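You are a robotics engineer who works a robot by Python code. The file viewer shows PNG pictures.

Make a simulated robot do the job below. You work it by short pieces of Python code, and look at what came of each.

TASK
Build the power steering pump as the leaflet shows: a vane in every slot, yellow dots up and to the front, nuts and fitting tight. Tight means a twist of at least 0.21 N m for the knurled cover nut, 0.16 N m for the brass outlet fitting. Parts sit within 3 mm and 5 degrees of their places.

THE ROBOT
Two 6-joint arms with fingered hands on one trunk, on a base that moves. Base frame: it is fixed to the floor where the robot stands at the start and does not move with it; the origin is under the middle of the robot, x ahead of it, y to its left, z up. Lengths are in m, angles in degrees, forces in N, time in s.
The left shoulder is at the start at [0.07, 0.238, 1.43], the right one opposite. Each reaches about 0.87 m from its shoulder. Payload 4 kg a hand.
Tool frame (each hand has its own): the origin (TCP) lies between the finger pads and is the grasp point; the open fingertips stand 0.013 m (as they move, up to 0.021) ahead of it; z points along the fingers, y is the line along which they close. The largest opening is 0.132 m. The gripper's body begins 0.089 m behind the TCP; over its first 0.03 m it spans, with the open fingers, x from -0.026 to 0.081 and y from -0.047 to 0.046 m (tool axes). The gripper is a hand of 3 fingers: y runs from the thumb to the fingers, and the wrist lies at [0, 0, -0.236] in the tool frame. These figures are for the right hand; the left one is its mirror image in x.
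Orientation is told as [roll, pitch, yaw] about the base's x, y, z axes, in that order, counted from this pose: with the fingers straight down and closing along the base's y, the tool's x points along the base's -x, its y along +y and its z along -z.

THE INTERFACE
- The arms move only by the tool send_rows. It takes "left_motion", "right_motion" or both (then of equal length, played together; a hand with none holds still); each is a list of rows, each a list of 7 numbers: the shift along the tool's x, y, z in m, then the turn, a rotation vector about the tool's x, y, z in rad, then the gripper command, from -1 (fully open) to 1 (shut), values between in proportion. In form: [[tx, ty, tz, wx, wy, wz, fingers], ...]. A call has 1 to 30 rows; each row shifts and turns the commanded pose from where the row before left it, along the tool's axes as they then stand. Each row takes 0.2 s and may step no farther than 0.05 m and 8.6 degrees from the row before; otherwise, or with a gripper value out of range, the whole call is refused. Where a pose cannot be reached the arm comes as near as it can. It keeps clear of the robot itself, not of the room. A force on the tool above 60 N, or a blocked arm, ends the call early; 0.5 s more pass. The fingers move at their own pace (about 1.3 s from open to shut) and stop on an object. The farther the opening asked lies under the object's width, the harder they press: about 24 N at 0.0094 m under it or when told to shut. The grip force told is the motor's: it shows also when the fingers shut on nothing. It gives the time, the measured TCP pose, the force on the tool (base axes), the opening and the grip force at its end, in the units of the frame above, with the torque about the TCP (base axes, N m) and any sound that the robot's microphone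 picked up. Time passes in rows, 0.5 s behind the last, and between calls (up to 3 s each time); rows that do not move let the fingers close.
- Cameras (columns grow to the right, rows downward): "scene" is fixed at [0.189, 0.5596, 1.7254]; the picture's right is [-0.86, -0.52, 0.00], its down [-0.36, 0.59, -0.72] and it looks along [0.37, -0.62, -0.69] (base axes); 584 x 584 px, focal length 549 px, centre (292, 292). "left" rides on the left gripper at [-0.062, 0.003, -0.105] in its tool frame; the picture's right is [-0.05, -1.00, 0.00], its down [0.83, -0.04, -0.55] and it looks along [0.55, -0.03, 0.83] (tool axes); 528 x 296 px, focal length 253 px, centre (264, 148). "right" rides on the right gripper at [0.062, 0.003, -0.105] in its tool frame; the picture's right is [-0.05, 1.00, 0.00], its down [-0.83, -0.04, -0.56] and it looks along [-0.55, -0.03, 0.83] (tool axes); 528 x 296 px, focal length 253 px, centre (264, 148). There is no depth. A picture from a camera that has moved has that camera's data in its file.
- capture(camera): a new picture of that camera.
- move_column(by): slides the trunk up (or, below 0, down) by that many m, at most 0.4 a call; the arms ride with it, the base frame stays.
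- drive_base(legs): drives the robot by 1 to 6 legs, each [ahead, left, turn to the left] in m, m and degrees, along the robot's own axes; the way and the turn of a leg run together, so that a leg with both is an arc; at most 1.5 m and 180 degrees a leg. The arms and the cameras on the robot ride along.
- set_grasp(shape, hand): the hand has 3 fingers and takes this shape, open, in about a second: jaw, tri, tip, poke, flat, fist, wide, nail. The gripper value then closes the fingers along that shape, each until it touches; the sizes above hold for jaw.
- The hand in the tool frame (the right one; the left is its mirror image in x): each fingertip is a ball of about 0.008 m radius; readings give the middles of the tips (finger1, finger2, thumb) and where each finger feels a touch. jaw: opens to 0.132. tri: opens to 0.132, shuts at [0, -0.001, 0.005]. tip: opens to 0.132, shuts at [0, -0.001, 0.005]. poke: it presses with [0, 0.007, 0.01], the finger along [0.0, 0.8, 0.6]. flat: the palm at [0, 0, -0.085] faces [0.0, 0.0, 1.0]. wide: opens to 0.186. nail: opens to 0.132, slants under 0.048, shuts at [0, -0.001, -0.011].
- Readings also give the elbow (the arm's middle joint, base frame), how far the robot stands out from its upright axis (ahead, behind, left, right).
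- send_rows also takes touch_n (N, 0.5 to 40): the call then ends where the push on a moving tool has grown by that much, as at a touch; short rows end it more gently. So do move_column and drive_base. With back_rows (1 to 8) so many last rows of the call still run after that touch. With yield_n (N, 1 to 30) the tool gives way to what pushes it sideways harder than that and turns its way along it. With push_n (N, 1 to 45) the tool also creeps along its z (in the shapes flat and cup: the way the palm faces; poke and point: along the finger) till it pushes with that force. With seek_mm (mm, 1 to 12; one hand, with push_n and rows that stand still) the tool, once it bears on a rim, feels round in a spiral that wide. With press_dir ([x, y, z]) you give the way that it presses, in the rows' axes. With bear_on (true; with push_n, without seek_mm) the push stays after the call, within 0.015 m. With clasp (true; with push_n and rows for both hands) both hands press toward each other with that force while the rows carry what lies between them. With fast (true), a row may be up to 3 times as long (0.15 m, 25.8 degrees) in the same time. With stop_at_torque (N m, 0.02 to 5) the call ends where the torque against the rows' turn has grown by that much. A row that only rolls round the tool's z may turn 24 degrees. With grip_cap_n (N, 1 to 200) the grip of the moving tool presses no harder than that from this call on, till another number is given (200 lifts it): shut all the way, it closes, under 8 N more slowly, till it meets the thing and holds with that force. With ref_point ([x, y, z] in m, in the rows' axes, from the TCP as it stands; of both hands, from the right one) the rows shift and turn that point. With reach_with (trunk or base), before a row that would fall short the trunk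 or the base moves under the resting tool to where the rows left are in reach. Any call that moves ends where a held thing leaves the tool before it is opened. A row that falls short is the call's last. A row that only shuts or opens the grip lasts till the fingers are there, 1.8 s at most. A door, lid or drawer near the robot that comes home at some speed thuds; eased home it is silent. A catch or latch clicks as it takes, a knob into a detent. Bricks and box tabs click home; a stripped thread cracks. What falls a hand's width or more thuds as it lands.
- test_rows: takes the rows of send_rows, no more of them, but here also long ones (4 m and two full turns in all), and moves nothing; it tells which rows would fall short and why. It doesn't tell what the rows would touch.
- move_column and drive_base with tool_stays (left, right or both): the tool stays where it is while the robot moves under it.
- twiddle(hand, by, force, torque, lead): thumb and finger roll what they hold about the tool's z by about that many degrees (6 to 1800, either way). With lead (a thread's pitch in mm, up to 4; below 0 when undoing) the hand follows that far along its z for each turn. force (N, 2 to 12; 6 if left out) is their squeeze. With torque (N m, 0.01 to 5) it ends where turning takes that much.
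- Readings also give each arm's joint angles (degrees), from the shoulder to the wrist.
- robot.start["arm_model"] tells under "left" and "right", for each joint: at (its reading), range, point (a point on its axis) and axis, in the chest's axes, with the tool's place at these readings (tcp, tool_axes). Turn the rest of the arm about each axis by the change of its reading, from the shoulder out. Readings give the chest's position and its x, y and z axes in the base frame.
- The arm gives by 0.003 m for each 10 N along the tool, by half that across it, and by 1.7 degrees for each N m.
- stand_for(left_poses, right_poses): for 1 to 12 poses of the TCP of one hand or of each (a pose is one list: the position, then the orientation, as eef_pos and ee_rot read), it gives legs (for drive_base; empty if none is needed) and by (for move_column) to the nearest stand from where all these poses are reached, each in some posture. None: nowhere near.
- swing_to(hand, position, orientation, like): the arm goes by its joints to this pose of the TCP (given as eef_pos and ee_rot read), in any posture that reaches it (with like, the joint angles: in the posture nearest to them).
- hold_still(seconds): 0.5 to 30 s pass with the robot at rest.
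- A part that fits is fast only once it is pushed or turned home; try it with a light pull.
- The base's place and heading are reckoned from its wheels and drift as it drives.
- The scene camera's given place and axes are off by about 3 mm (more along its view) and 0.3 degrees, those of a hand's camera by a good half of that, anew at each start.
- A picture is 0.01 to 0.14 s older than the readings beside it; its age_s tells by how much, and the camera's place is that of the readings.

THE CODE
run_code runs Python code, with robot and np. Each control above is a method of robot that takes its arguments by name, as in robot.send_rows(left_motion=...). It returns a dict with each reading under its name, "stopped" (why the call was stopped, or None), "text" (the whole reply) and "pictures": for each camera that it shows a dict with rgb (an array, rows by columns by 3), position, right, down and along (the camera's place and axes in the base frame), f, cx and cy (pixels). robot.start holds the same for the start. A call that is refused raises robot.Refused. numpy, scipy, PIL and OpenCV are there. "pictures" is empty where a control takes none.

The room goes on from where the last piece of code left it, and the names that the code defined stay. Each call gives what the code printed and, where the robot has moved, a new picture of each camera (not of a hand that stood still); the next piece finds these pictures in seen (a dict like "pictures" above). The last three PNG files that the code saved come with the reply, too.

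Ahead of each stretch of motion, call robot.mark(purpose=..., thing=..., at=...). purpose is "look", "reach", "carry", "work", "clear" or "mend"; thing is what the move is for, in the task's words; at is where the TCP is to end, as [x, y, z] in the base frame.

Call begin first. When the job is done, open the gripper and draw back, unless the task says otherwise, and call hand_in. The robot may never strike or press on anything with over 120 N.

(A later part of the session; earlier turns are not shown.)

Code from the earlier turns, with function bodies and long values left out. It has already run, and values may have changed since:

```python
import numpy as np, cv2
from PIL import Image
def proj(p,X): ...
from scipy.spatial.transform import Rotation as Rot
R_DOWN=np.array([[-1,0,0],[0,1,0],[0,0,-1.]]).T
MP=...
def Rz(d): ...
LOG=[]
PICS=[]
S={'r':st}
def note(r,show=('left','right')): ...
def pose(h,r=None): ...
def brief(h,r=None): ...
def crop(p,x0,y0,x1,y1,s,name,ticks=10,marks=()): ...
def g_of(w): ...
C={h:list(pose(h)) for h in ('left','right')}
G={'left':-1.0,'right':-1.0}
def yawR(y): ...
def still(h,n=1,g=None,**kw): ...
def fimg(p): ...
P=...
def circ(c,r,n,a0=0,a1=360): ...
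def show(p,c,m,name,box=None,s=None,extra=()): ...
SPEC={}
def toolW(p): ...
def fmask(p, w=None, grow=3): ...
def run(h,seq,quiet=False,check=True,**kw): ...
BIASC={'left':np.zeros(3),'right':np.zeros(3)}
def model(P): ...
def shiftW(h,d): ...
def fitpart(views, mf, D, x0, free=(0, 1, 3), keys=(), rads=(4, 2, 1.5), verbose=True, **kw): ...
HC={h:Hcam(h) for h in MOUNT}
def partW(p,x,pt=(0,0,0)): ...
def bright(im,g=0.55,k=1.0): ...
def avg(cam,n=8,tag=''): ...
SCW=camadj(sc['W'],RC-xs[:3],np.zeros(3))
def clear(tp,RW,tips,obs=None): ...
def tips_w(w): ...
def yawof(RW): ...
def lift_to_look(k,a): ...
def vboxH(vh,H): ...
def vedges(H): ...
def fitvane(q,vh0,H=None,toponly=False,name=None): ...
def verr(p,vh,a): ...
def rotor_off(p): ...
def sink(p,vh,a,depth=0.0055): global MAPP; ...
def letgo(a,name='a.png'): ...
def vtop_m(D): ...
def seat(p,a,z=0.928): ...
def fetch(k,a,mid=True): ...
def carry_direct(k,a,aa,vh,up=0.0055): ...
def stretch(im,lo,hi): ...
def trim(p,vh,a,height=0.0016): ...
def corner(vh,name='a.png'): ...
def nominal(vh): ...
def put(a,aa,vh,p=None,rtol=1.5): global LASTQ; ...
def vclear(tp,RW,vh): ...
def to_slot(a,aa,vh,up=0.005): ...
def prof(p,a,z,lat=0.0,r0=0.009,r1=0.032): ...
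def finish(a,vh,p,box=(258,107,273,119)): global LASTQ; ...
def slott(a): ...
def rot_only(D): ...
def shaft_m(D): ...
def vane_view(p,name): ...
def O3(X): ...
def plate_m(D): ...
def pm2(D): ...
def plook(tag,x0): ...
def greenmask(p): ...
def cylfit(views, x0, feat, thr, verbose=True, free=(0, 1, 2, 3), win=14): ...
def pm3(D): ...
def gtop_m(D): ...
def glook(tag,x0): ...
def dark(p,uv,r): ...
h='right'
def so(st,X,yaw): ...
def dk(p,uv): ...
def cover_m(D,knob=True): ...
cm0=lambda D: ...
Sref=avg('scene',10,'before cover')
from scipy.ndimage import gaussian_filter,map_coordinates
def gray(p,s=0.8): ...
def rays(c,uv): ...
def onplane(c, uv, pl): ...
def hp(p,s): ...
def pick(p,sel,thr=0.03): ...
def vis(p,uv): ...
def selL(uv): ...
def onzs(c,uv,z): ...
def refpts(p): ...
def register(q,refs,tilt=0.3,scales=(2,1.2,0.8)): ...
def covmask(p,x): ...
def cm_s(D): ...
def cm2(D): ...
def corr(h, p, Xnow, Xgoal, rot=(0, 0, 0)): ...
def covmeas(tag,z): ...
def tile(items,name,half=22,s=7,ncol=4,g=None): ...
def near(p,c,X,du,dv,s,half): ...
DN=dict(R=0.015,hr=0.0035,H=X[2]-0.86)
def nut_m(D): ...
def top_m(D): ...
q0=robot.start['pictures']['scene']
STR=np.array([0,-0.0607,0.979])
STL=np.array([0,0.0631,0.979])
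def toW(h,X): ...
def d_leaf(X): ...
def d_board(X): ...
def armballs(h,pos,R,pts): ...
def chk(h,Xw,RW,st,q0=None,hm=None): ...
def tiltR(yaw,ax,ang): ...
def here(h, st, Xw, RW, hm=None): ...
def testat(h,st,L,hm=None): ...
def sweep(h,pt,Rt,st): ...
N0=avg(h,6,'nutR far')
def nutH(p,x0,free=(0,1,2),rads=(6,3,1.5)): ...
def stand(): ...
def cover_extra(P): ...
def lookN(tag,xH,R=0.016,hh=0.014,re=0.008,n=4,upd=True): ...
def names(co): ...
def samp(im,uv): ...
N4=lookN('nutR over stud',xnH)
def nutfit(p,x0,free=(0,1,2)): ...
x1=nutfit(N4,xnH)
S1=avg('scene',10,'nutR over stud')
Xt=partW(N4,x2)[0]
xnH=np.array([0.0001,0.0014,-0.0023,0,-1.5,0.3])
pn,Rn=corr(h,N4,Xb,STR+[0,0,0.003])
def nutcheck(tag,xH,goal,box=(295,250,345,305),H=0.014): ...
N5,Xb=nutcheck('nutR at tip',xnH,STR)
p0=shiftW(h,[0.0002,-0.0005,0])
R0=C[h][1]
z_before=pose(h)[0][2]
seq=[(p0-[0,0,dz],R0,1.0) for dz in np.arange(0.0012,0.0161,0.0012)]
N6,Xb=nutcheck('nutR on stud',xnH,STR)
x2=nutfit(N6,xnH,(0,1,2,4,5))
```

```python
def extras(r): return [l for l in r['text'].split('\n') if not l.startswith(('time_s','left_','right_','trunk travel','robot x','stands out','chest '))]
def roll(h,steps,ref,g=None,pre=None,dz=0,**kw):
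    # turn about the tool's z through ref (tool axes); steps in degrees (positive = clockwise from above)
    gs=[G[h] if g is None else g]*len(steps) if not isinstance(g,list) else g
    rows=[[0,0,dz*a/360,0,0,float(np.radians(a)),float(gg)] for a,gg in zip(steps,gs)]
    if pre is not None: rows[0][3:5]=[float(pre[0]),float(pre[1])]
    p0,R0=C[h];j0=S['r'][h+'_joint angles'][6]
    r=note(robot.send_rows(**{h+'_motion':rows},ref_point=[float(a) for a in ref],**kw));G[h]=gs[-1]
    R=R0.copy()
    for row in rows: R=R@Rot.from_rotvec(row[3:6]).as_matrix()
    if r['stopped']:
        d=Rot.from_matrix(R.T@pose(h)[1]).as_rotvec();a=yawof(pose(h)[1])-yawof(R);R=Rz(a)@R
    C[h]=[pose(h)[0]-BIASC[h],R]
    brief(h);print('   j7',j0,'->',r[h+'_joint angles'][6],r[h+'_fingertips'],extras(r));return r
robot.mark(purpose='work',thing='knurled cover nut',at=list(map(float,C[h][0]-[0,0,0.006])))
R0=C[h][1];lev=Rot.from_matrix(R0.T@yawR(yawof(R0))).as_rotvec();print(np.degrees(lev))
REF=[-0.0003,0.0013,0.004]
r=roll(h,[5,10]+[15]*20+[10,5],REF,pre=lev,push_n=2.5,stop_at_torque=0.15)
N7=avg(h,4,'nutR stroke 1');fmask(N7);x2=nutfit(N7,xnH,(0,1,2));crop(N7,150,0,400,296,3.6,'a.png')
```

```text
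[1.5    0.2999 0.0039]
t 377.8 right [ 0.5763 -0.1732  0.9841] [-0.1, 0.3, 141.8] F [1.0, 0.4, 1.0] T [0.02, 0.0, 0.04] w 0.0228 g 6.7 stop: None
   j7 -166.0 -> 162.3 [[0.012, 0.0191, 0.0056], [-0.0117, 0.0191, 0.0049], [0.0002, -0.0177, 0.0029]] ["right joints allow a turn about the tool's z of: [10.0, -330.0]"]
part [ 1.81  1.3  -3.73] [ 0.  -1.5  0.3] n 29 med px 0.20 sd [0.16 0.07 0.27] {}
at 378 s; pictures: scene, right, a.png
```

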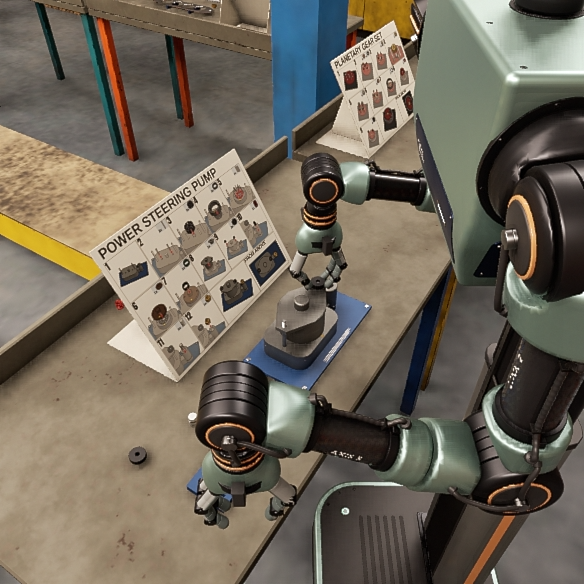

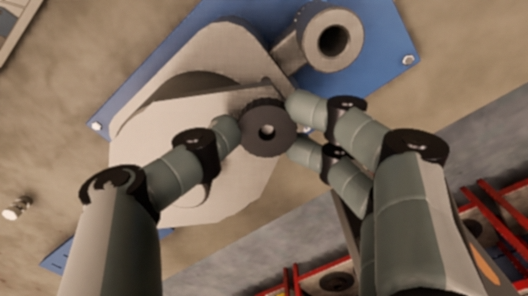

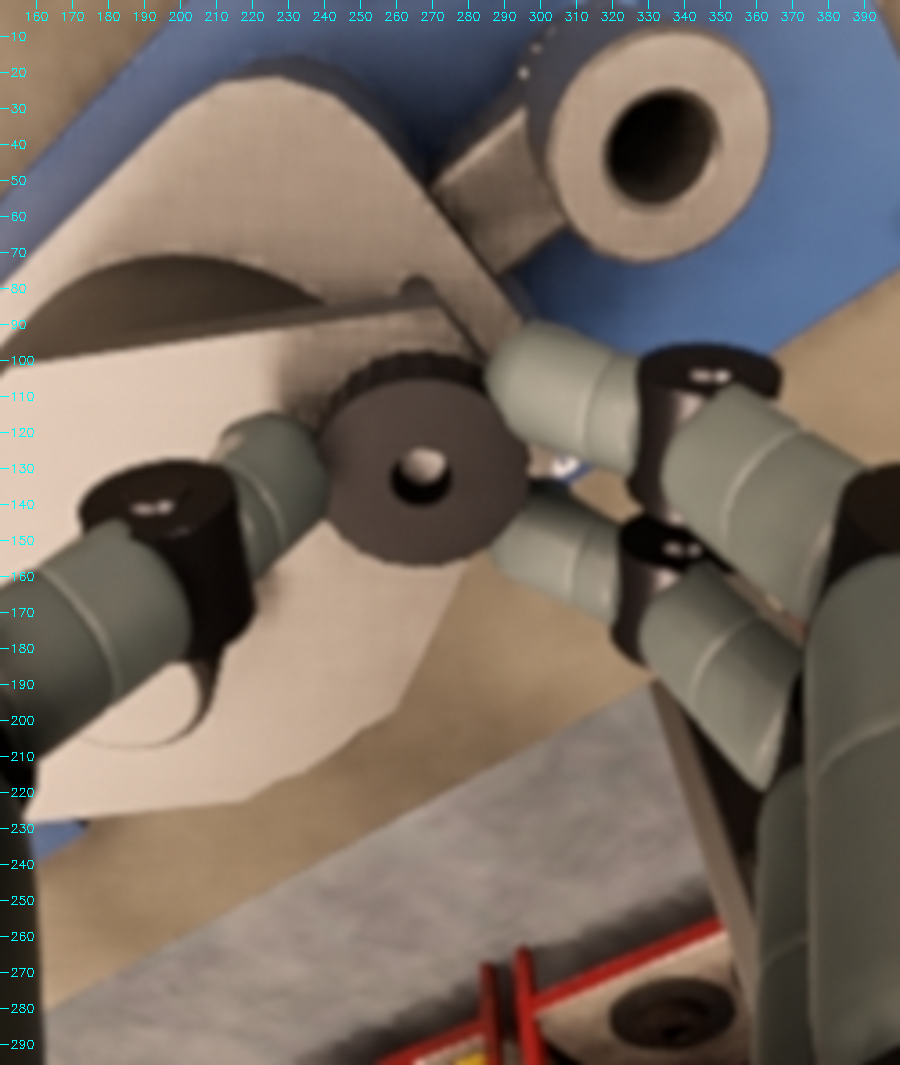

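```python
OBN={'knob':(0,0.0003,0.015,0.9795)}
for z in (0.984,0.9795):
  for w in (0.034,0.037,0.04):
    print(z,w,min(clear(np.array([0,-0.0607,z])-Rz(y)@[0,0.0013,0],yawR(y),tips_w(w),OBN)['knob'] for y in range(0,360,5)))
N7=lookN('nutR stroke 1',xnH,re=0.004)
def nut_height(p):
    q=dict(p);fmask(q,grow=1);c=p['W'];ax=STR if h=='right' else STL
    x=fitpart([(q,c)],nut_m,DN,[ax[0],ax[1],toolW(p)[0][2]-0.0025,0],free=(0,1,2),rads=(3,1.5),thr=0.02,verbose=False)
    o,d=c['position'],x[:3]-c['position'];s=((ax[:2]-o[:2])@d[:2])/(d[:2]@d[:2]);X=o+s*d
    tp,tR=toolW(p);inH=(tR@R_DOWN).T@(X-tp);print('nut top',(X*1000).round(2),'free fit',(x[:3]*1000).round(2),'in H',(inH*1000).round(2));return X,inH
nut_height(N6);nut_height(N7)
tile([(p,HC[h],[0,0.0013,-0.002],t) for p,t in ((N5,'before'),(N6,'caught'),(N7,'1'))],'a.png',half=14,s=16,ncol=3,g=0.6)
```

```text
0.984 0.034 7.3
0.984 0.037 6.3
0.984 0.04 5.3
0.9795 0.034 4.6
0.9795 0.037 3.7
0.9795 0.04 2.9
reloc [10.1313  0.     -0.001   0.    ]
nutR stroke 1 n 135 med px 0.19 pos [  48.87  -99.15 1087.61] d [ 0.7 -0.4 -1.6] rot [0.11 0.27 0.13] sd [0.11 0.14 0.07]
tool in W [  0.89 -59.81 982.6 ] [ -0.03   0.01 143.46] map -1.7 [ 577.66 -113.8     0.86]
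nut top [  0.1  -60.65 984.52] free fit [ -0.89 -58.49 980.44] in H [-0.51  1.25 -1.02]
nut top [ -0.05 -60.77 981.71] free fit [ -1.47 -59.66 978.64] in H [ 0.18  1.34 -0.89]
at 378 s; pictures: a.png
```

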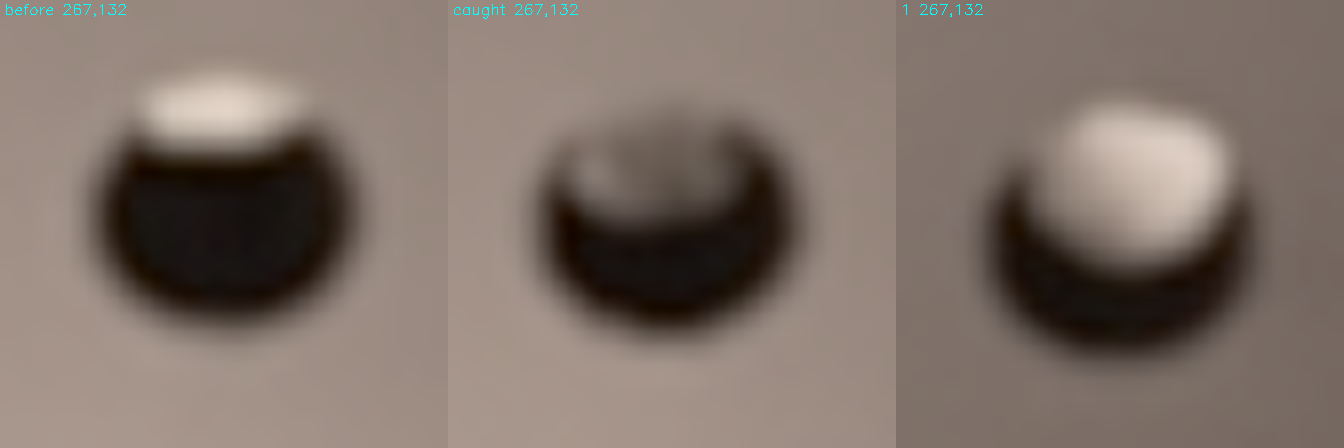

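```python
def windback(h,deg,w=0.038,ref=None,shift=None,cap=10):
    ref=REF if ref is None else ref
    n=int(np.ceil((deg-18)/24));st=[0,0]+[-9]+[-(deg-18)/n]*n+[-9]+[0,0];gs=[g_of(w)]*(len(st)-2)+[1.0,1.0]
    rows=[[0,0,0,0,0,float(np.radians(a)),float(g)] for a,g in zip(st,gs)]
    if shift is not None: rows[2][:3]=[float(a) for a in C[h][1].T@np.array(shift)]
    R=C[h][1].copy();r=note(robot.send_rows(**{h+'_motion':rows},ref_point=[float(a) for a in ref],grip_cap_n=cap));G[h]=1.0
    for row in rows: R=R@Rot.from_rotvec(row[3:6]).as_matrix()
    C[h]=[pose(h)[0]-BIASC[h],R];brief(h);print('   j7',r[h+'_joint angles'][6],r[h+'_fingertips'],extras(r));return r
r=windback(h,329)
assert not r['stopped'] and r['right_grip_width']>0.018
r=roll(h,[6,12]+[18]*16+[14,8,4],REF,push_n=2.5,stop_at_torque=0.15)
N8=lookN('nutR stroke 2',xnH,re=0.004);nut_height(N8)
tile([(p,HC[h],[0,0.0013,-0.002],t) for p,t in ((N6,'caught'),(N7,'1'),(N8,'2'))],'a.png',half=14,s=16,ncol=3,g=0.6)
```

```text
t 383.9 right [ 0.5759 -0.1739  0.9823] [0.0, 0.2, 110.7] F [1.0, 0.5, 0.4] T [-0.02, 0.0, 0.01] w 0.0218 g 7.2 stop: None
   j7 -166.0 [[0.012, 0.0191, 0.0056], [-0.0117, 0.0191, 0.0049], [0.0001, -0.0196, 0.0037]] ["right joints allow a turn about the tool's z of: [330.0, 0.0]"]
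t 388.7 right [ 0.5772 -0.1733  0.9814] [-0.1, 0.2, 138.6] F [0.9, -0.5, 1.9] T [-0.02, -0.01, 0.02] w 0.0213 g 10.1 stop: None
   j7 -166.0 -> 165.7 [[0.012, 0.0191, 0.0056], [-0.0117, 0.0191, 0.0049], [-0.0008, -0.0182, 0.004]] ["right joints allow a turn about the tool's z of: [0.0, -330.0]"]
reloc [ 9.9846 -0.001   0.      0.    ]
nutR stroke 2 n 136 med px 0.20 pos [  47.15 -101.95 1084.9 ] d [ 1.  -0.3 -0.2] rot [ 0.05  0.29 -0.11] sd [0.11 0.13 0.08]
tool in W [  1.31 -59.95 979.96] [  0.04  -0.05 140.19] map -1.43 [ 577.86 -113.74    0.81]
nut top [  0.06 -60.63 980.7 ] free fit [ -1.38 -59.36 977.5 ] in H [0.53 1.32 0.74]
at 389 s; pictures: scene, right, a.png
```

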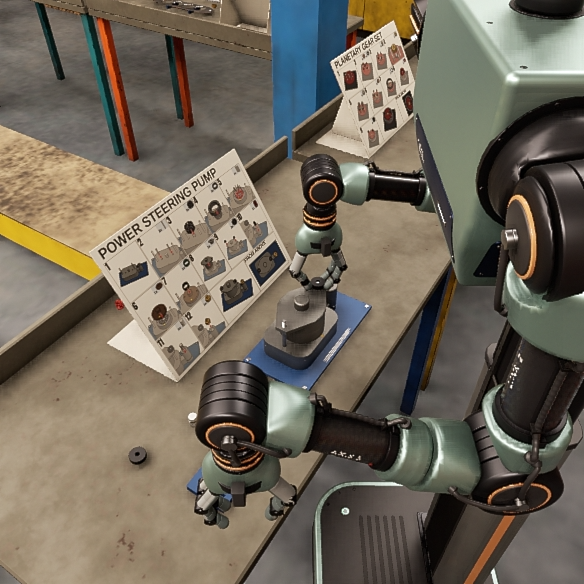

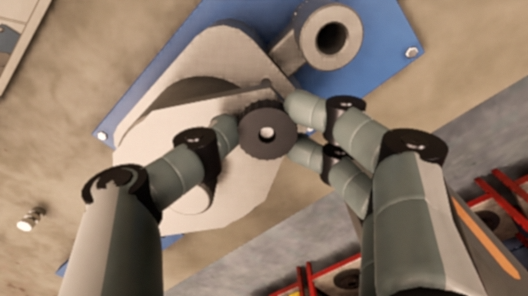

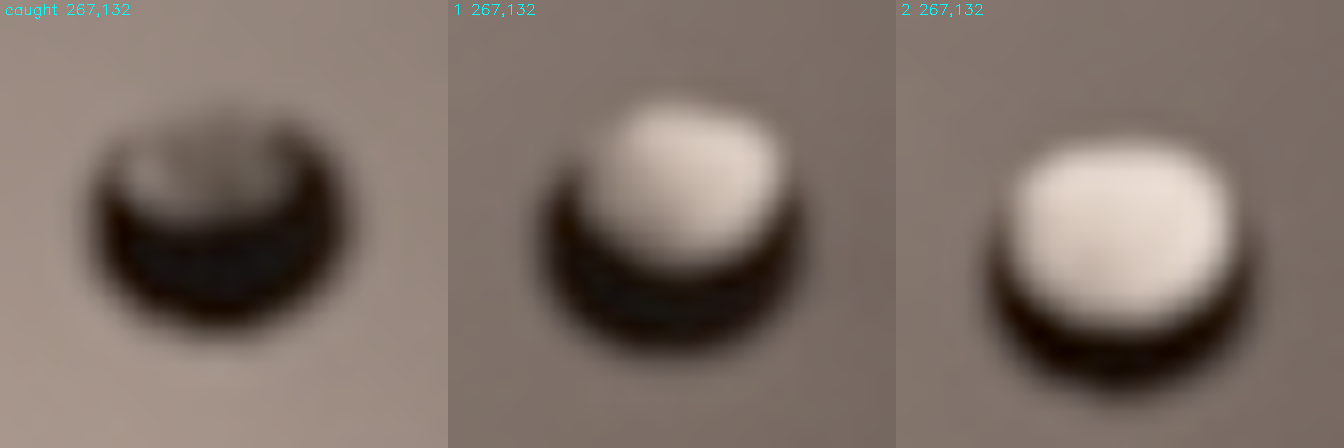

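```python
r=windback(h,332,shift=[0,0,0.0013])
assert not r['stopped'] and r['right_grip_width']>0.018
r=roll(h,[6,12]+[18]*16+[14,8,4],REF,dz=0.0015,stop_at_torque=0.15)
N9=lookN('nutR stroke 3',xnH,re=0.004);nut_height(N9)
tile([(p,HC[h],[0,0.0013,-0.002],t) for p,t in ((N7,'1'),(N8,'2'),(N9,'3'))],'a.png',half=14,s=16,ncol=3,g=0.6)
```

```text
t 394.8 right [ 0.5772 -0.1746  0.9816] [-0.2, -0.1, 110.9] F [-0.2, 0.9, 0.4] T [0.02, 0.01, -0.02] w 0.0218 g 10.5 stop: None
   j7 -166.0 [[0.012, 0.0191, 0.0056], [-0.0117, 0.0191, 0.0049], [-0.0001, -0.0183, 0.0041]] ["right joints allow a turn about the tool's z of: [330.0, 0.0]"]
t 399.4 right [ 0.5758 -0.174   0.9798] [0.3, -0.2, 138.5] F [1.5, 1.1, -0.1] T [-0.03, 0.01, 0.03] w 0.0214 g 10.0 stop: None
   j7 -166.0 -> 166.0 [[0.012, 0.0191, 0.0056], [-0.0117, 0.0191, 0.0049], [-0.0001, -0.0183, 0.0041]] ["right joints allow a turn about the tool's z of: [0.0, -330.0]"]
reloc [9.966 0.001 0.001 0.   ]
nutR stroke 3 n 135 med px 0.20 pos [  47.59 -102.06 1083.52] d [ 0.5 -0.4  0.4] rot [0.07 0.07 0.18] sd [0.11 0.13 0.08]
tool in W [  1.17 -60.04 978.84] [  0.29  -0.31 140.11] map -1.35 [ 576.52 -114.35    0.32]
nut top [  0.05 -60.64 979.59] free fit [ -1.41 -59.37 976.39] in H [0.48 1.18 0.74]
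at 399 s; pictures: scene, a.png
```

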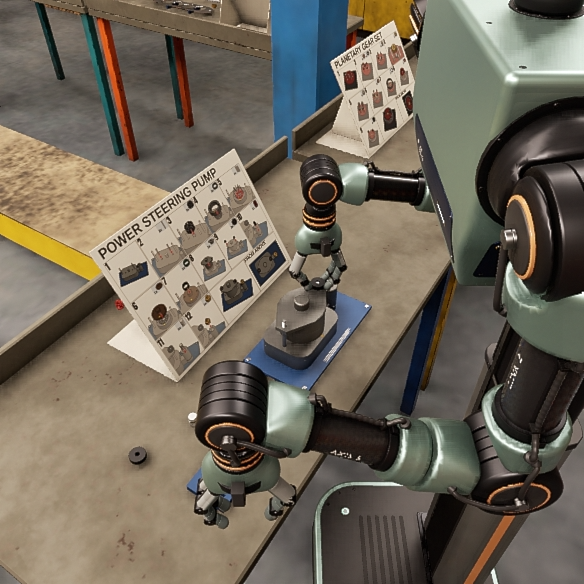

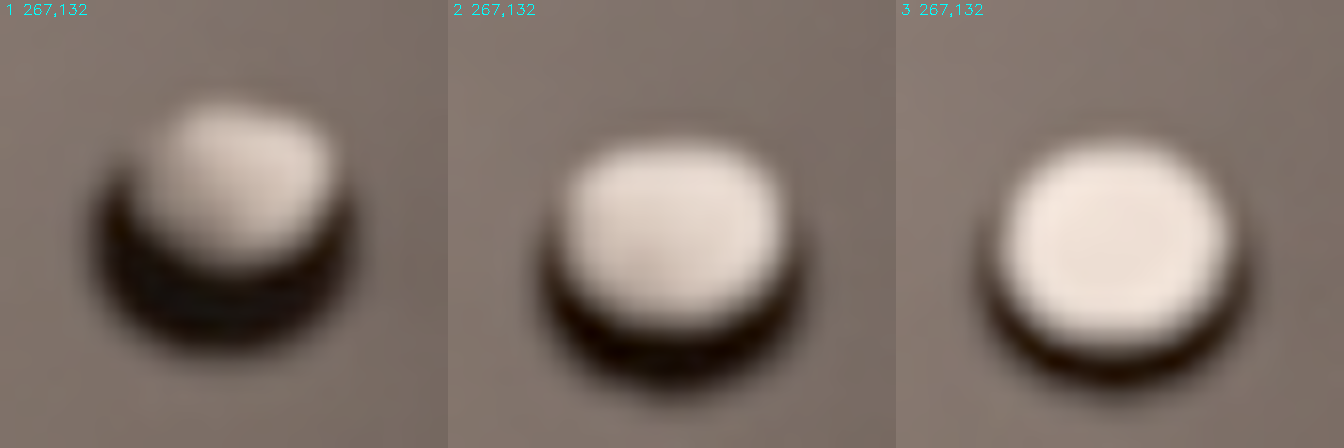

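```python
r=windback(h,332,shift=[0,0,0.0021])
assert not r['stopped'] and r['right_grip_width']>0.018
r=roll(h,[6,12]+[18]*16+[14,8,4],REF,dz=0.00125,stop_at_torque=0.15)
N10=lookN('nutR stroke 4',xnH,re=0.004);nut_height(N10)
tile([(p,HC[h],[0,0.0013,-0.002],t) for p,t in ((N8,'2'),(N9,'3'),(N10,'4'))],'a.png',half=14,s=16,ncol=3,g=0.6)
```

```text
Traceback (most recent call last):
  File "code199", line 1, in <module>
    r=windback(h,332,shift=[0,0,0.0021])
  File "code197", line 6, in windback
    R=C[h][1].copy();r=note(robot.send_rows(**{h+'_motion':rows},ref_point=[float(a) for a in ref],grip_cap_n=cap));G[h]=1.0
                            ~~~~~~~~~~~~~~~^^^^^^^^^^^^^^^^^^^^^^^^^^^^^^^^^^^^^^^^^^^^^^^^^^^^^^^^^^^^^^^^^^^^^^^
Refused: row 3 steps farther than a row can; nothing moved
at 399 s; pictures: scene
```

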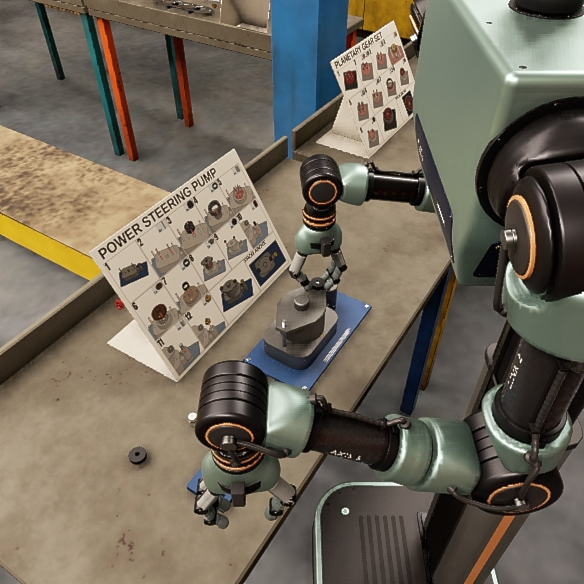

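```python
def windback(h,deg,w=0.038,ref=None,shift=None,cap=10):
    ref=REF if ref is None else ref
    n=int(np.ceil((deg-20)/24));st=[0,0]+[-8]+[-(deg-20)/n]*n+[-12]+[0,0];gs=[g_of(w)]*(len(st)-2)+[1.0,1.0]
    rows=[[0,0,0,0,0,float(np.radians(a)),float(g)] for a,g in zip(st,gs)]
    if shift is not None: rows[2][:3]=[float(a) for a in C[h][1].T@np.array(shift)]
    R=C[h][1].copy();r=note(robot.send_rows(**{h+'_motion':rows},ref_point=[float(a) for a in ref],grip_cap_n=cap));G[h]=1.0
    for row in rows: R=R@Rot.from_rotvec(row[3:6]).as_matrix()
    C[h]=[pose(h)[0]-BIASC[h],R];brief(h);print('   j7',r[h+'_joint angles'][6],r[h+'_fingertips'],extras(r));return r
r=windback(h,331.9,shift=[0,0,0.0021])
assert not r['stopped'] and r['right_grip_width']>0.018
r=roll(h,[6,12]+[18]*16+[14,8,4],REF,dz=0.00125,stop_at_torque=0.15)
N10=lookN('nutR stroke 4',xnH,re=0.004);nut_height(N10)
tile([(p,HC[h],[0,0.0013,-0.002],t) for p,t in ((N8,'2'),(N9,'3'),(N10,'4'))],'a.png',half=14,s=16,ncol=3,g=0.6)
```

```text
t 405.6 right [ 0.5772 -0.1746  0.981 ] [0.3, 0.1, 110.5] F [0.4, 0.3, 0.2] T [0.01, -0.01, 0.01] w 0.0222 g 10.4 stop: None
   j7 -166.0 [[0.012, 0.0191, 0.0056], [-0.0117, 0.0191, 0.0049], [0.0005, -0.0199, 0.0037]] ["right joints allow a turn about the tool's z of: [330.0, 0.0]"]
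t 410.2 right [ 0.5767 -0.1741  0.9805] [0.0, 0.0, 138.4] F [0.3, 0.0, -0.6] T [-0.01, -0.02, 0.06] w 0.0201 g 10.0 stop: None
   j7 -166.0 -> 166.1 [[0.0114, 0.0181, 0.0045], [-0.0119, 0.0181, 0.0054], [0.0005, -0.0191, 0.0042]] ["right joints allow a turn about the tool's z of: [0.0, -330.0]"]
reloc [10.1997 -0.002   0.      0.    ]
nutR stroke 4 n 137 med px 0.22 pos [  46.86 -102.71 1083.86] d [ 1.4 -0.2 -0.7] rot [0.02 0.25 0.19] sd [0.11 0.13 0.08]
tool in W [  0.88 -60.47 979.08] [  0.15  -0.21 139.94] map -1.28 [ 577.65 -114.03    0.79]
nut top [  0.03 -60.67 978.48] free fit [ -1.39 -59.39 975.28] in H [ 0.52  0.69 -0.6 ]
at 410 s; pictures: scene, a.png
```

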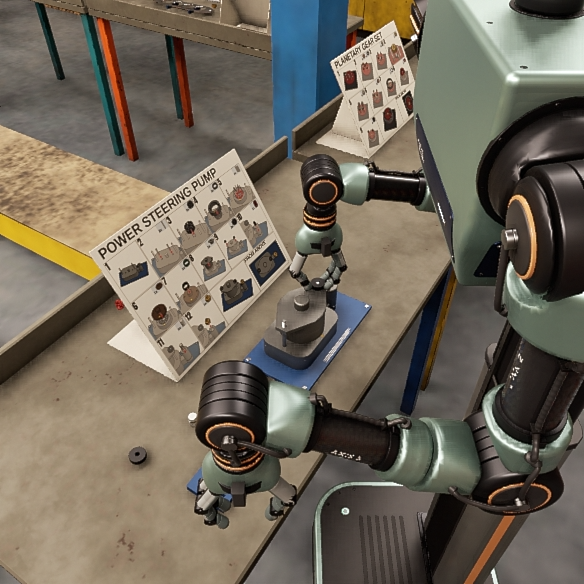

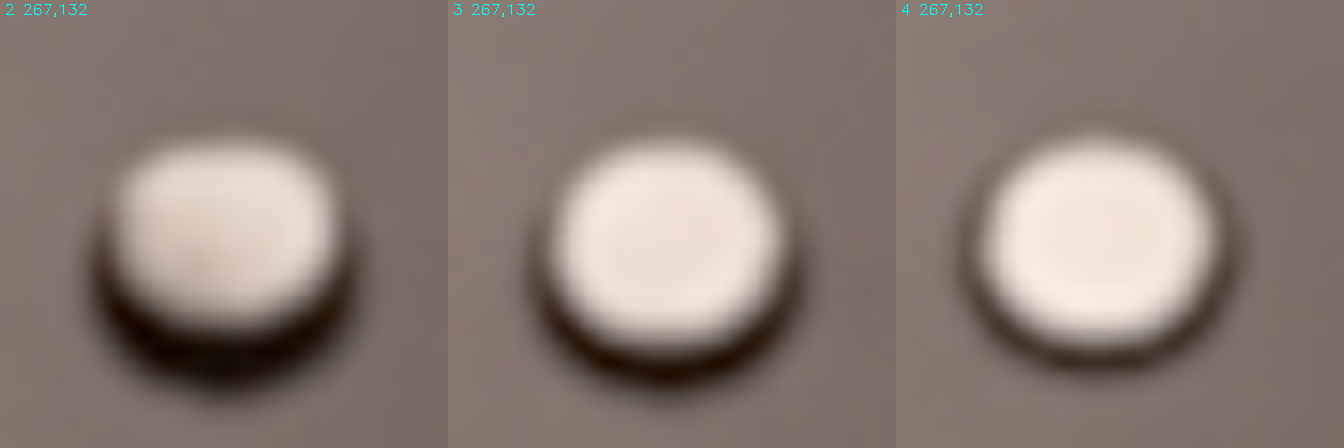

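```python
r=windback(h,331.9,shift=[0,0,0.0016],cap=14)
assert not r['stopped'] and r['right_grip_width']>0.018
T0=np.array(r['right_torque'])
r=roll(h,[4,8]+[12]*26+[6,2],REF,dz=0.00125,stop_at_torque=0.13)
N11=lookN('nutR stroke 5',xnH,re=0.004);nut_height(N11)
tile([(p,HC[h],[0,0.0013,-0.002],t) for p,t in ((N10,'4'),(N11,'5'))],'a.png',half=40,s=8,ncol=2,g=0.6)
```

```text
t 416.1 right [ 0.5765 -0.1741  0.9807] [-0.2, -0.2, 110.4] F [0.8, 0.0, -0.5] T [-0.01, 0.02, -0.01] w 0.0207 g 10.3 stop: None
   j7 -165.4 [[0.0125, 0.0186, 0.0052], [-0.0118, 0.0184, 0.0046], [0.0005, -0.0191, 0.0042]] ["right joints allow a turn about the tool's z of: [330.0, 0.0]"]
t 420.8 right [ 0.5748 -0.1734  0.9815] [-0.1, -0.2, -108.7] F [-0.8, -1.1, 0.3] T [-0.01, 0.0, 0.03] w 0.0197 g 13.7 stop: stopped in row 20 (right hand): the torque grew by the amount asked; the commanded pose is now the measured one
   j7 -165.4 -> 52.9 [[0.0115, 0.017, 0.0053], [-0.0118, 0.0184, 0.0046], [-0.0002, -0.0186, 0.0042]] ["right joints allow a turn about the tool's z of: [120.0, -220.0]", 'stopped in row 20 (right hand): the torque grew by the amount asked; the commanded pose is now the measured one']
reloc [3.1406 0.001  0.002  0.5   ]
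nutR stroke 5 n 43 med px 0.12 pos [  20.49   -0.98 1085.79] d [-1.2 -1.7  0.9] rot [ 0.46 -0.17 -0.06] sd [0.31 0.39 0.17]
tool in W [ -0.46 -58.86 980.49] [  -0.07    0.29 -106.99] map -1.71 [ 577.49 -114.98    0.38]
nut top [  0.3  -60.8  979.39] free fit [ -0.26 -62.47 976.43] in H [ 1.64  1.3  -1.09]
at 421 s; pictures: scene, right, a.png
```

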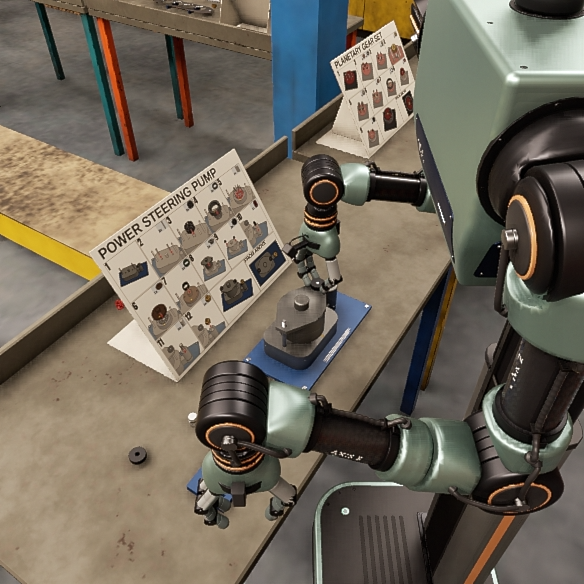

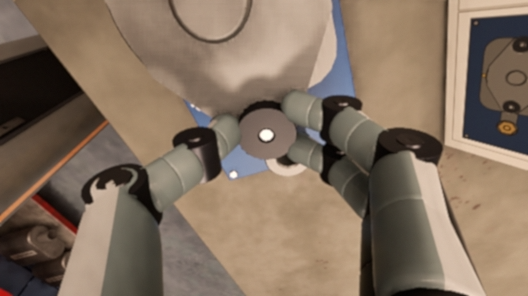

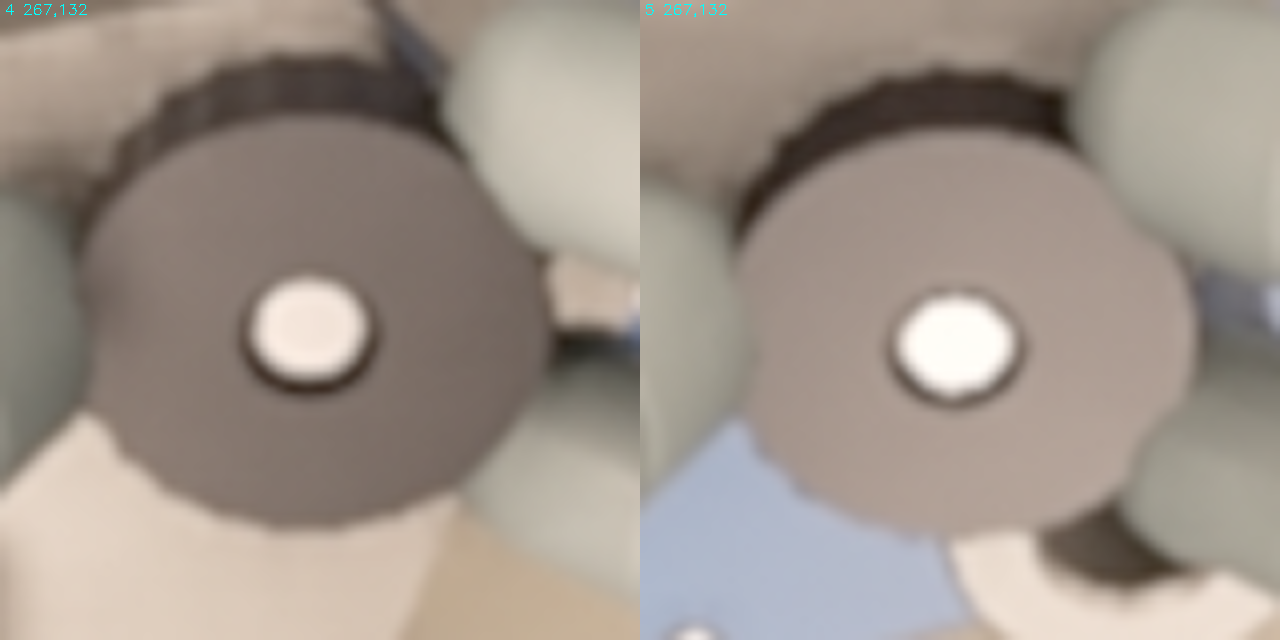

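```python
r=still(h,2,grip_cap_n=24)
r=roll(h,[2.5]*30,REF,stop_at_torque=0.28)
N12=avg(h,4,'nutR tight')
tile([(p,HC[h],[0,0.0013,-0.002],t) for p,t in ((N11,'5'),(N12,'tight'))],'a.png',half=40,s=8,ncol=2,g=0.6)
```

```text
t 421.4 right [ 0.5747 -0.1734  0.9812] [0.0, -0.2, -108.8] F [0.2, 0.0, 0.4] T [-0.03, 0.02, 0.04] w 0.0198 g 23.8 stop: None
   meas-cmd mm [-0.6  0.4  0.3] deg [-0.22  0.12 -0.1 ] q [-32.4, 5.4, 0.0, 131.1, 4.6, -98.7, 53.0]
t 425.3 right [ 0.5754 -0.1723  0.9799] [-0.3, -0.2, -131.4] F [0.4, 1.9, 0.2] T [0.0, 0.01, 0.22] w 0.0197 g 23.5 stop: stopped in row 10 (right hand): the torque grew by the amount asked; the commanded pose is now the measured one
   j7 53.0 -> 75.5 [[0.0116, 0.0159, 0.0048], [-0.0118, 0.0184, 0.0046], [-0.0002, -0.0186, 0.0042]] ["right joints allow a turn about the tool's z of: [90.0, -240.0]", 'stopped in row 10 (right hand): the torque grew by the amount asked; the commanded pose is now the measured one']
at 425 s; pictures: scene, right, a.png
```

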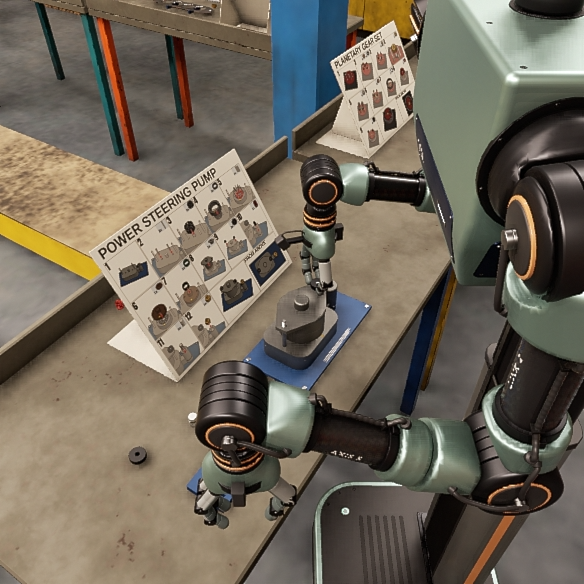

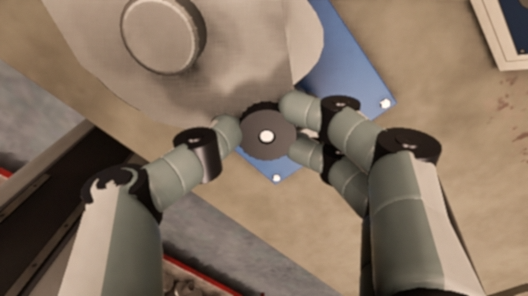

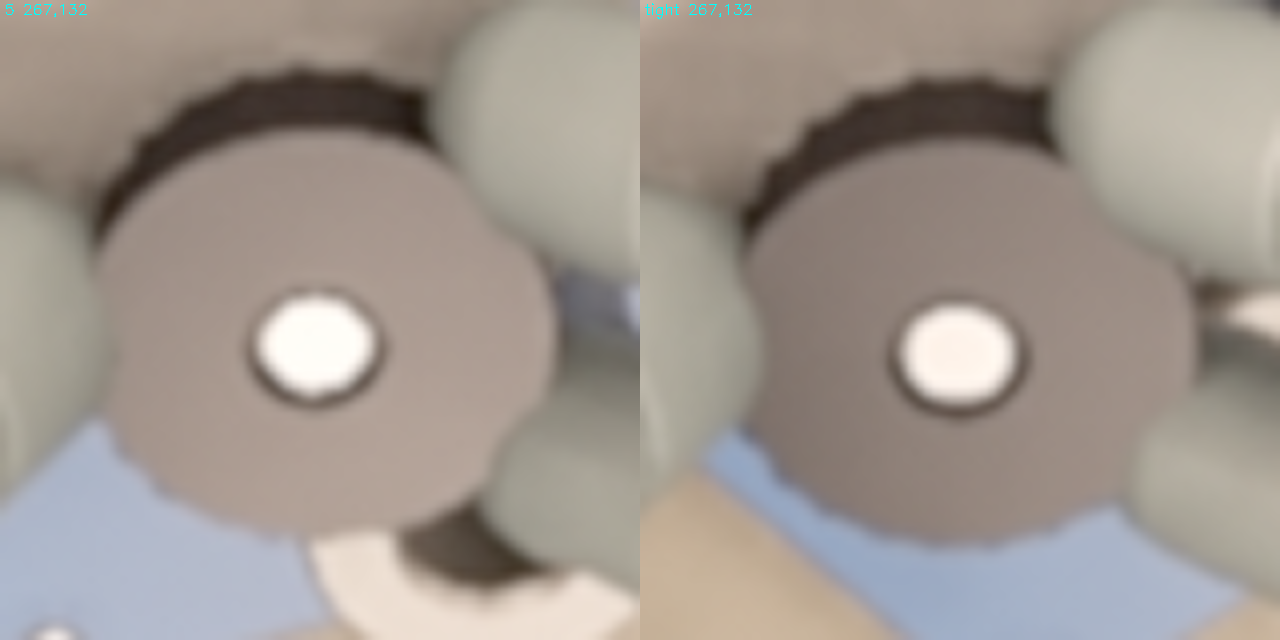

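```python
S2=avg('scene',6,'nutR done')
crop(S2,300,200,584,584,2.9,'a.png',ticks=20)
ims=[crop(p,0,0,528,296,1.4,None,ticks=40) for p in (N4,N8,N11,N12)]
Image.fromarray(bright(np.vstack([np.hstack(ims[:2]),np.hstack(ims[2:])]),0.6).astype(np.uint8)).save('b.png')
print([(i,p['tag']) for i,p in enumerate(PICS) if p['cam']=='scene']);print(S['r']['stands out'],S['r']['robot x, y, heading'],S['r']['chest position'],MP['left'][0])
crop(PICS[51],0,0,584,584,1.8,'c.png',ticks=20)
```

```text
[(2, 'A0'), (5, ''), (9, ''), (11, ''), (20, ''), (32, ''), (34, ''), (42, ''), (51, ''), (67, 's_ringhover'), (75, 's_ringdone'), (81, ''), (82, 'pump empty'), (84, ''), (87, ''), (89, ''), (92, ''), (168, ''), (170, ''), (179, ''), (197, 'now'), (204, 'before cover'), (206, 'cover over pump'), (208, 'cover low'), (210, 'cover down'), (212, 'cover pressed'), (215, 'B30'), (221, 'nutR over stud'), (223, 'nutR at tip'), (225, 'nutR on stud'), (233, 'nutR done')]
[0.414, 0.269, 0.294, 0.321] [0.2367, -0.0781, 30.6] [0.2399, -0.0791, 1.4838] [[ 0.0673  0.1677  0.0006]
 [ 0.0673  0.2375  0.0006]
 [ 0.0663  0.3024 -0.0704]
 [ 0.0939  0.4539 -0.2363]
 [ 0.1991  0.4569 -0.241 ]
 [ 0.4077  0.4216 -0.2054]
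 [ 0.4078  0.4216 -0.2604]]
at 425 s; pictures: a.png, b.png, c.png
```

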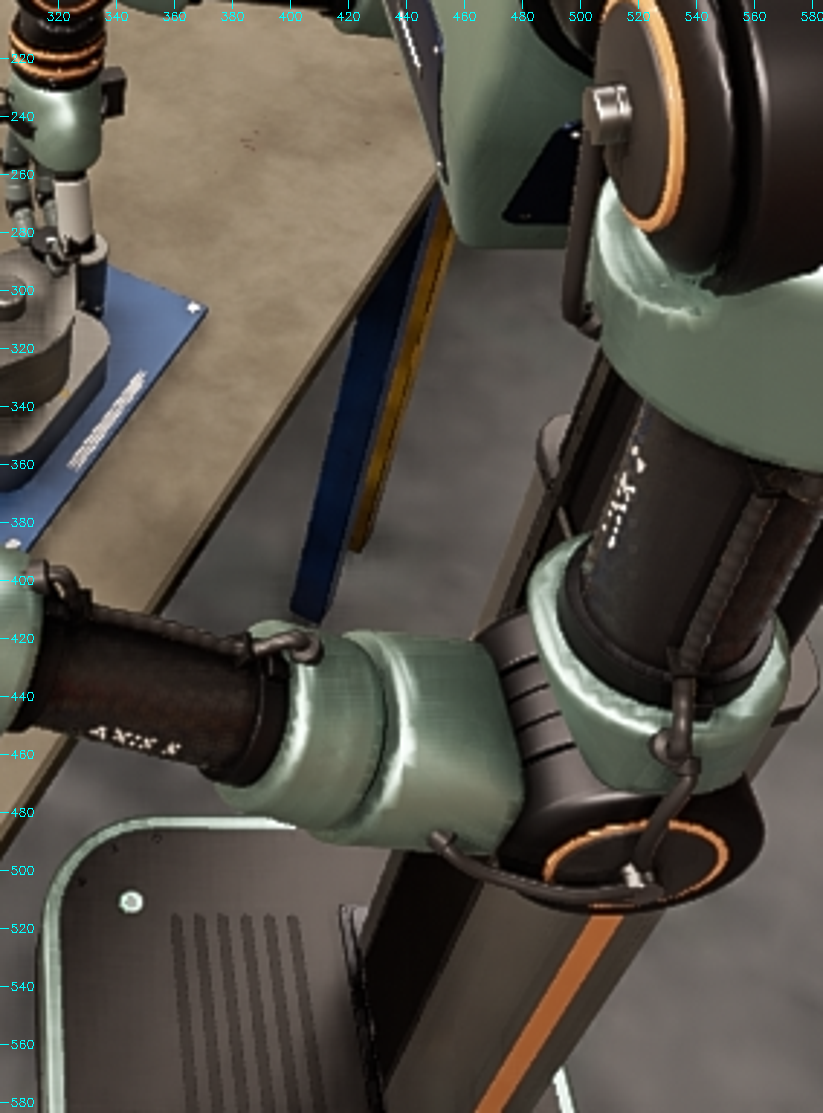

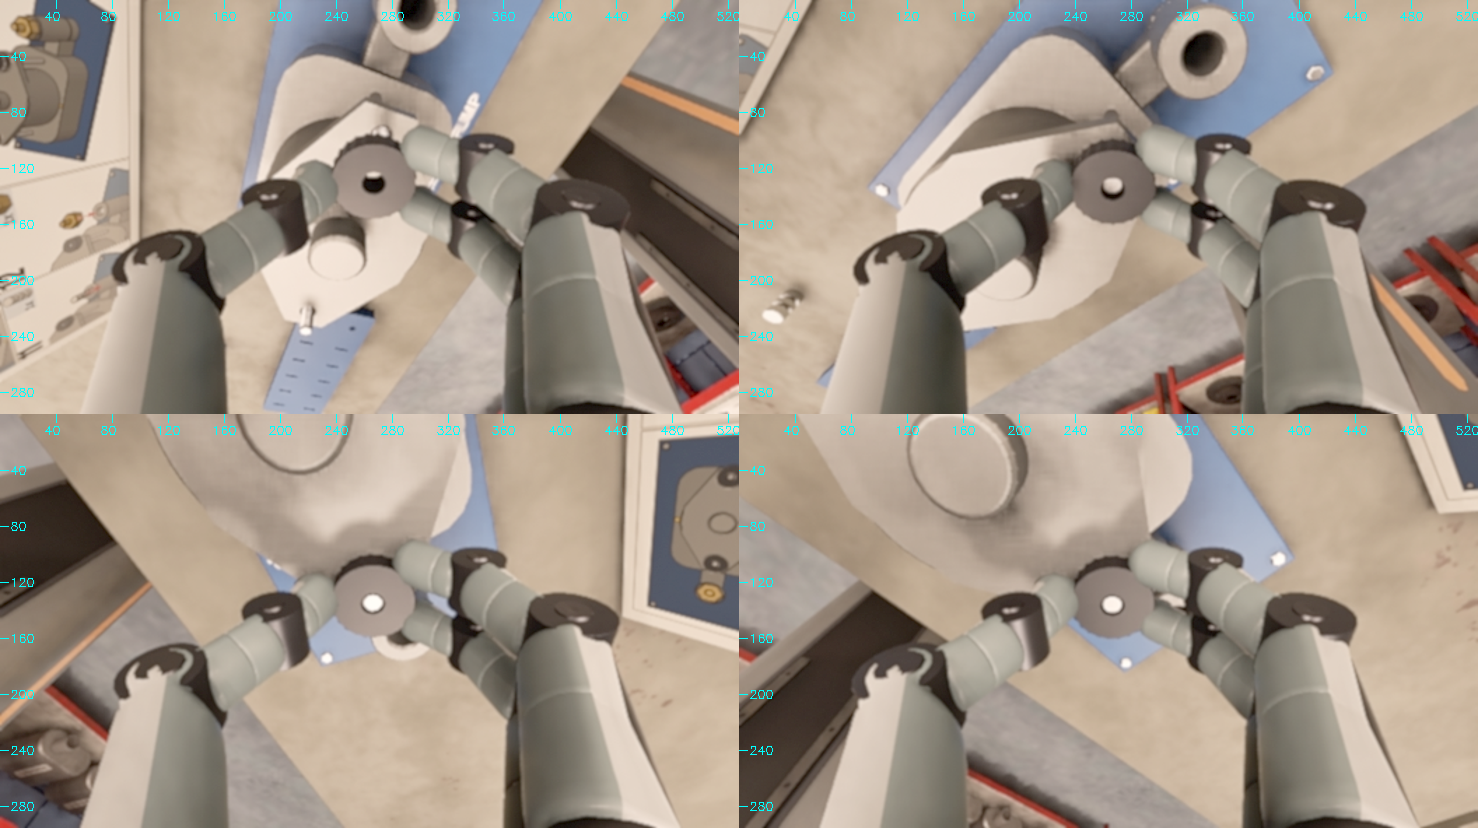

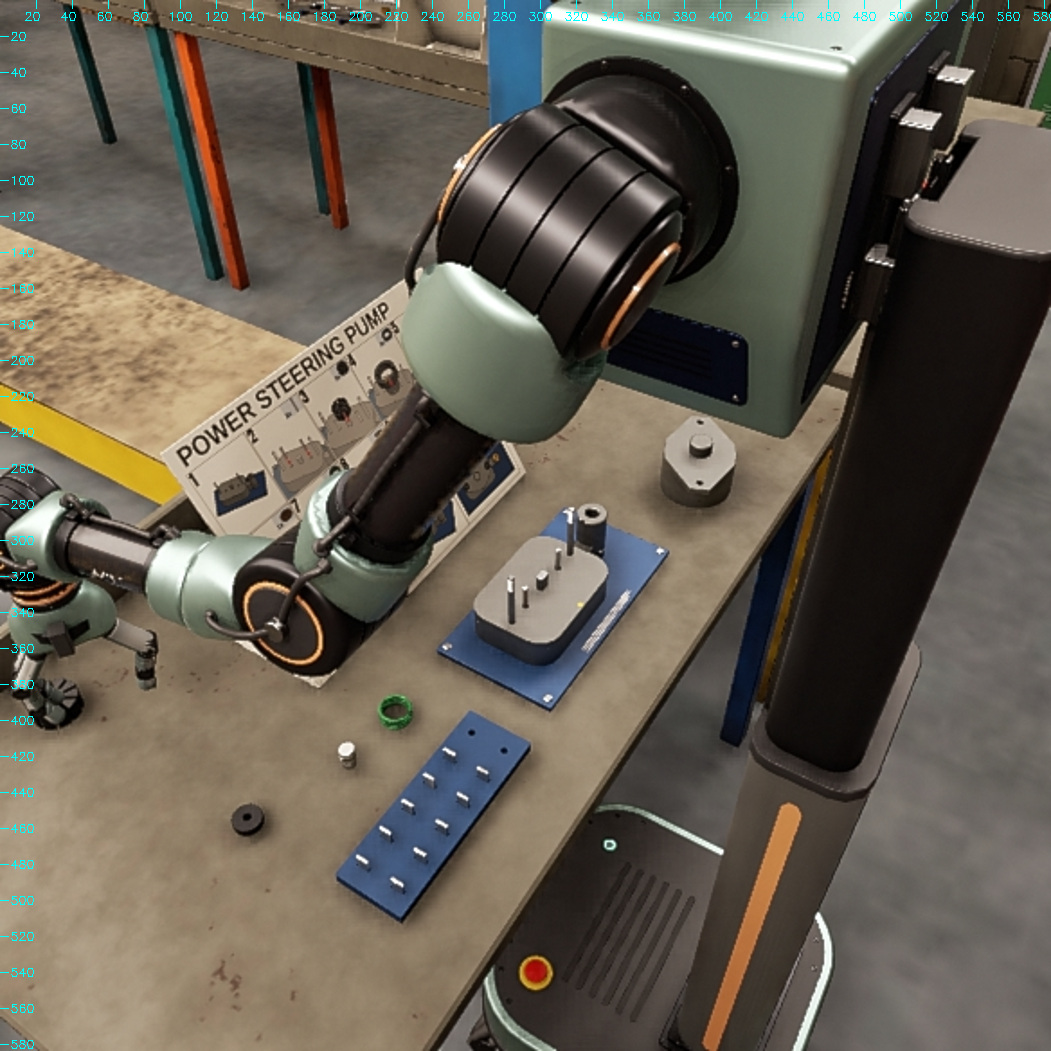

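```python
scO=robot.start['pictures']['scene']
st51=[l for l in LOG if abs(l['robot x, y, heading'][0]-0.34)<0.01][0];print(st51['robot x, y, heading'],st51['chest position'])
def camR(pose3):
    x,y,hd=pose3;A=Rz(-hd);return dict(position=A@(np.array(scO['position'])-[x,y,0]),right=A@np.array(scO['right']),down=A@np.array(scO['down']),along=A@np.array(scO['along']),f=scO['f'],cx=scO['cx'],cy=scO['cy'])
c1=camR(st51['robot x, y, heading']);c2=camR(S['r']['robot x, y, heading'])
def vline(a,b):
    d1=rays(c1,np.array([a]))[0][:2];d2=rays(c2,np.array([b]))[0][:2];t=np.linalg.solve(np.c_[d1,-d2],c2['position'][:2]-c1['position'][:2]);return c1['position'][:2]+t[0]*d1
print('stripe',vline((394,582),(468,583)),vline((439,447),(510,516)),'front-left',vline((380,560),(433,580)))
for y in (0.075,0.09): 
    for nm,uv in (('collar FL',(419,412)),('collar RL',(478,442)),('chest rear-bottom-left',(436,243))):
        o=c1['position'];d=rays(c1,np.array([uv]))[0];yy=0.13 if nm.startswith('chest') else y;print(nm,(o+d*(yy-o[1])/d[1]).round(3))
o=c2['position'];d=rays(c2,np.array([(458,283.)]))[0];print('chest front-bottom-left',[(o+d*(yy-o[1])/d[1]).round(3) for yy in (0.11,0.13,0.15)])
# back board top edge, from the hand picture N0 (board face at x=0.427)
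c=N0['W']
for uv in ((0,51),(120,172),(230,285)):
    d=rays(c,np.array([uv],float))[0];print('board top',(c['position']+d*(0.427-c['position'][0])/d[0]).round(4))
for uv in ((0,339),(80,283)):
    d=rays(SCW,np.array([uv],float))[0];print('board top (scene)',(SCW['position']+d*(0.427-SCW['position'][0])/d[0]).round(4))
print('board foot (scene)',onzs(SCW,np.array([(0,384.),(100,305.5),(113,296)]),0.86))
crop(Sref,0,260,160,420,6,'a.png');crop(q0,300,100,400,175,10,'b.png')
```

```text
[0.3415, -0.0897, 0.2] [0.3499, -0.0893, 1.4889]
stripe [-0.1192  0.1194] [-0.1142  0.1253] front-left [-0.067   0.0745]
collar FL [-0.061  0.075  0.922]
collar RL [-0.166  0.075  0.915]
chest rear-bottom-left [-0.036  0.13   1.321]
collar FL [-0.063  0.09   0.943]
collar RL [-0.166  0.09   0.936]
chest rear-bottom-left [-0.036  0.13   1.321]
chest front-bottom-left [array([0.097, 0.11 , 1.297]), array([0.105, 0.13 , 1.315]), array([0.113, 0.15 , 1.334])]
board top [ 0.427  -0.4184  0.9282]
board top [ 0.427  -0.3148  0.9271]
board top [ 0.427  -0.126   0.9275]
board top (scene) [0.427  0.3738 0.9633]
board top (scene) [0.427 0.184 0.957]
board foot (scene) [[0.4374 0.4106 0.86  ]
 [0.4354 0.1526 0.86  ]
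 [0.4334 0.1151 0.86  ]]
at 425 s; pictures: a.png, b.png
```

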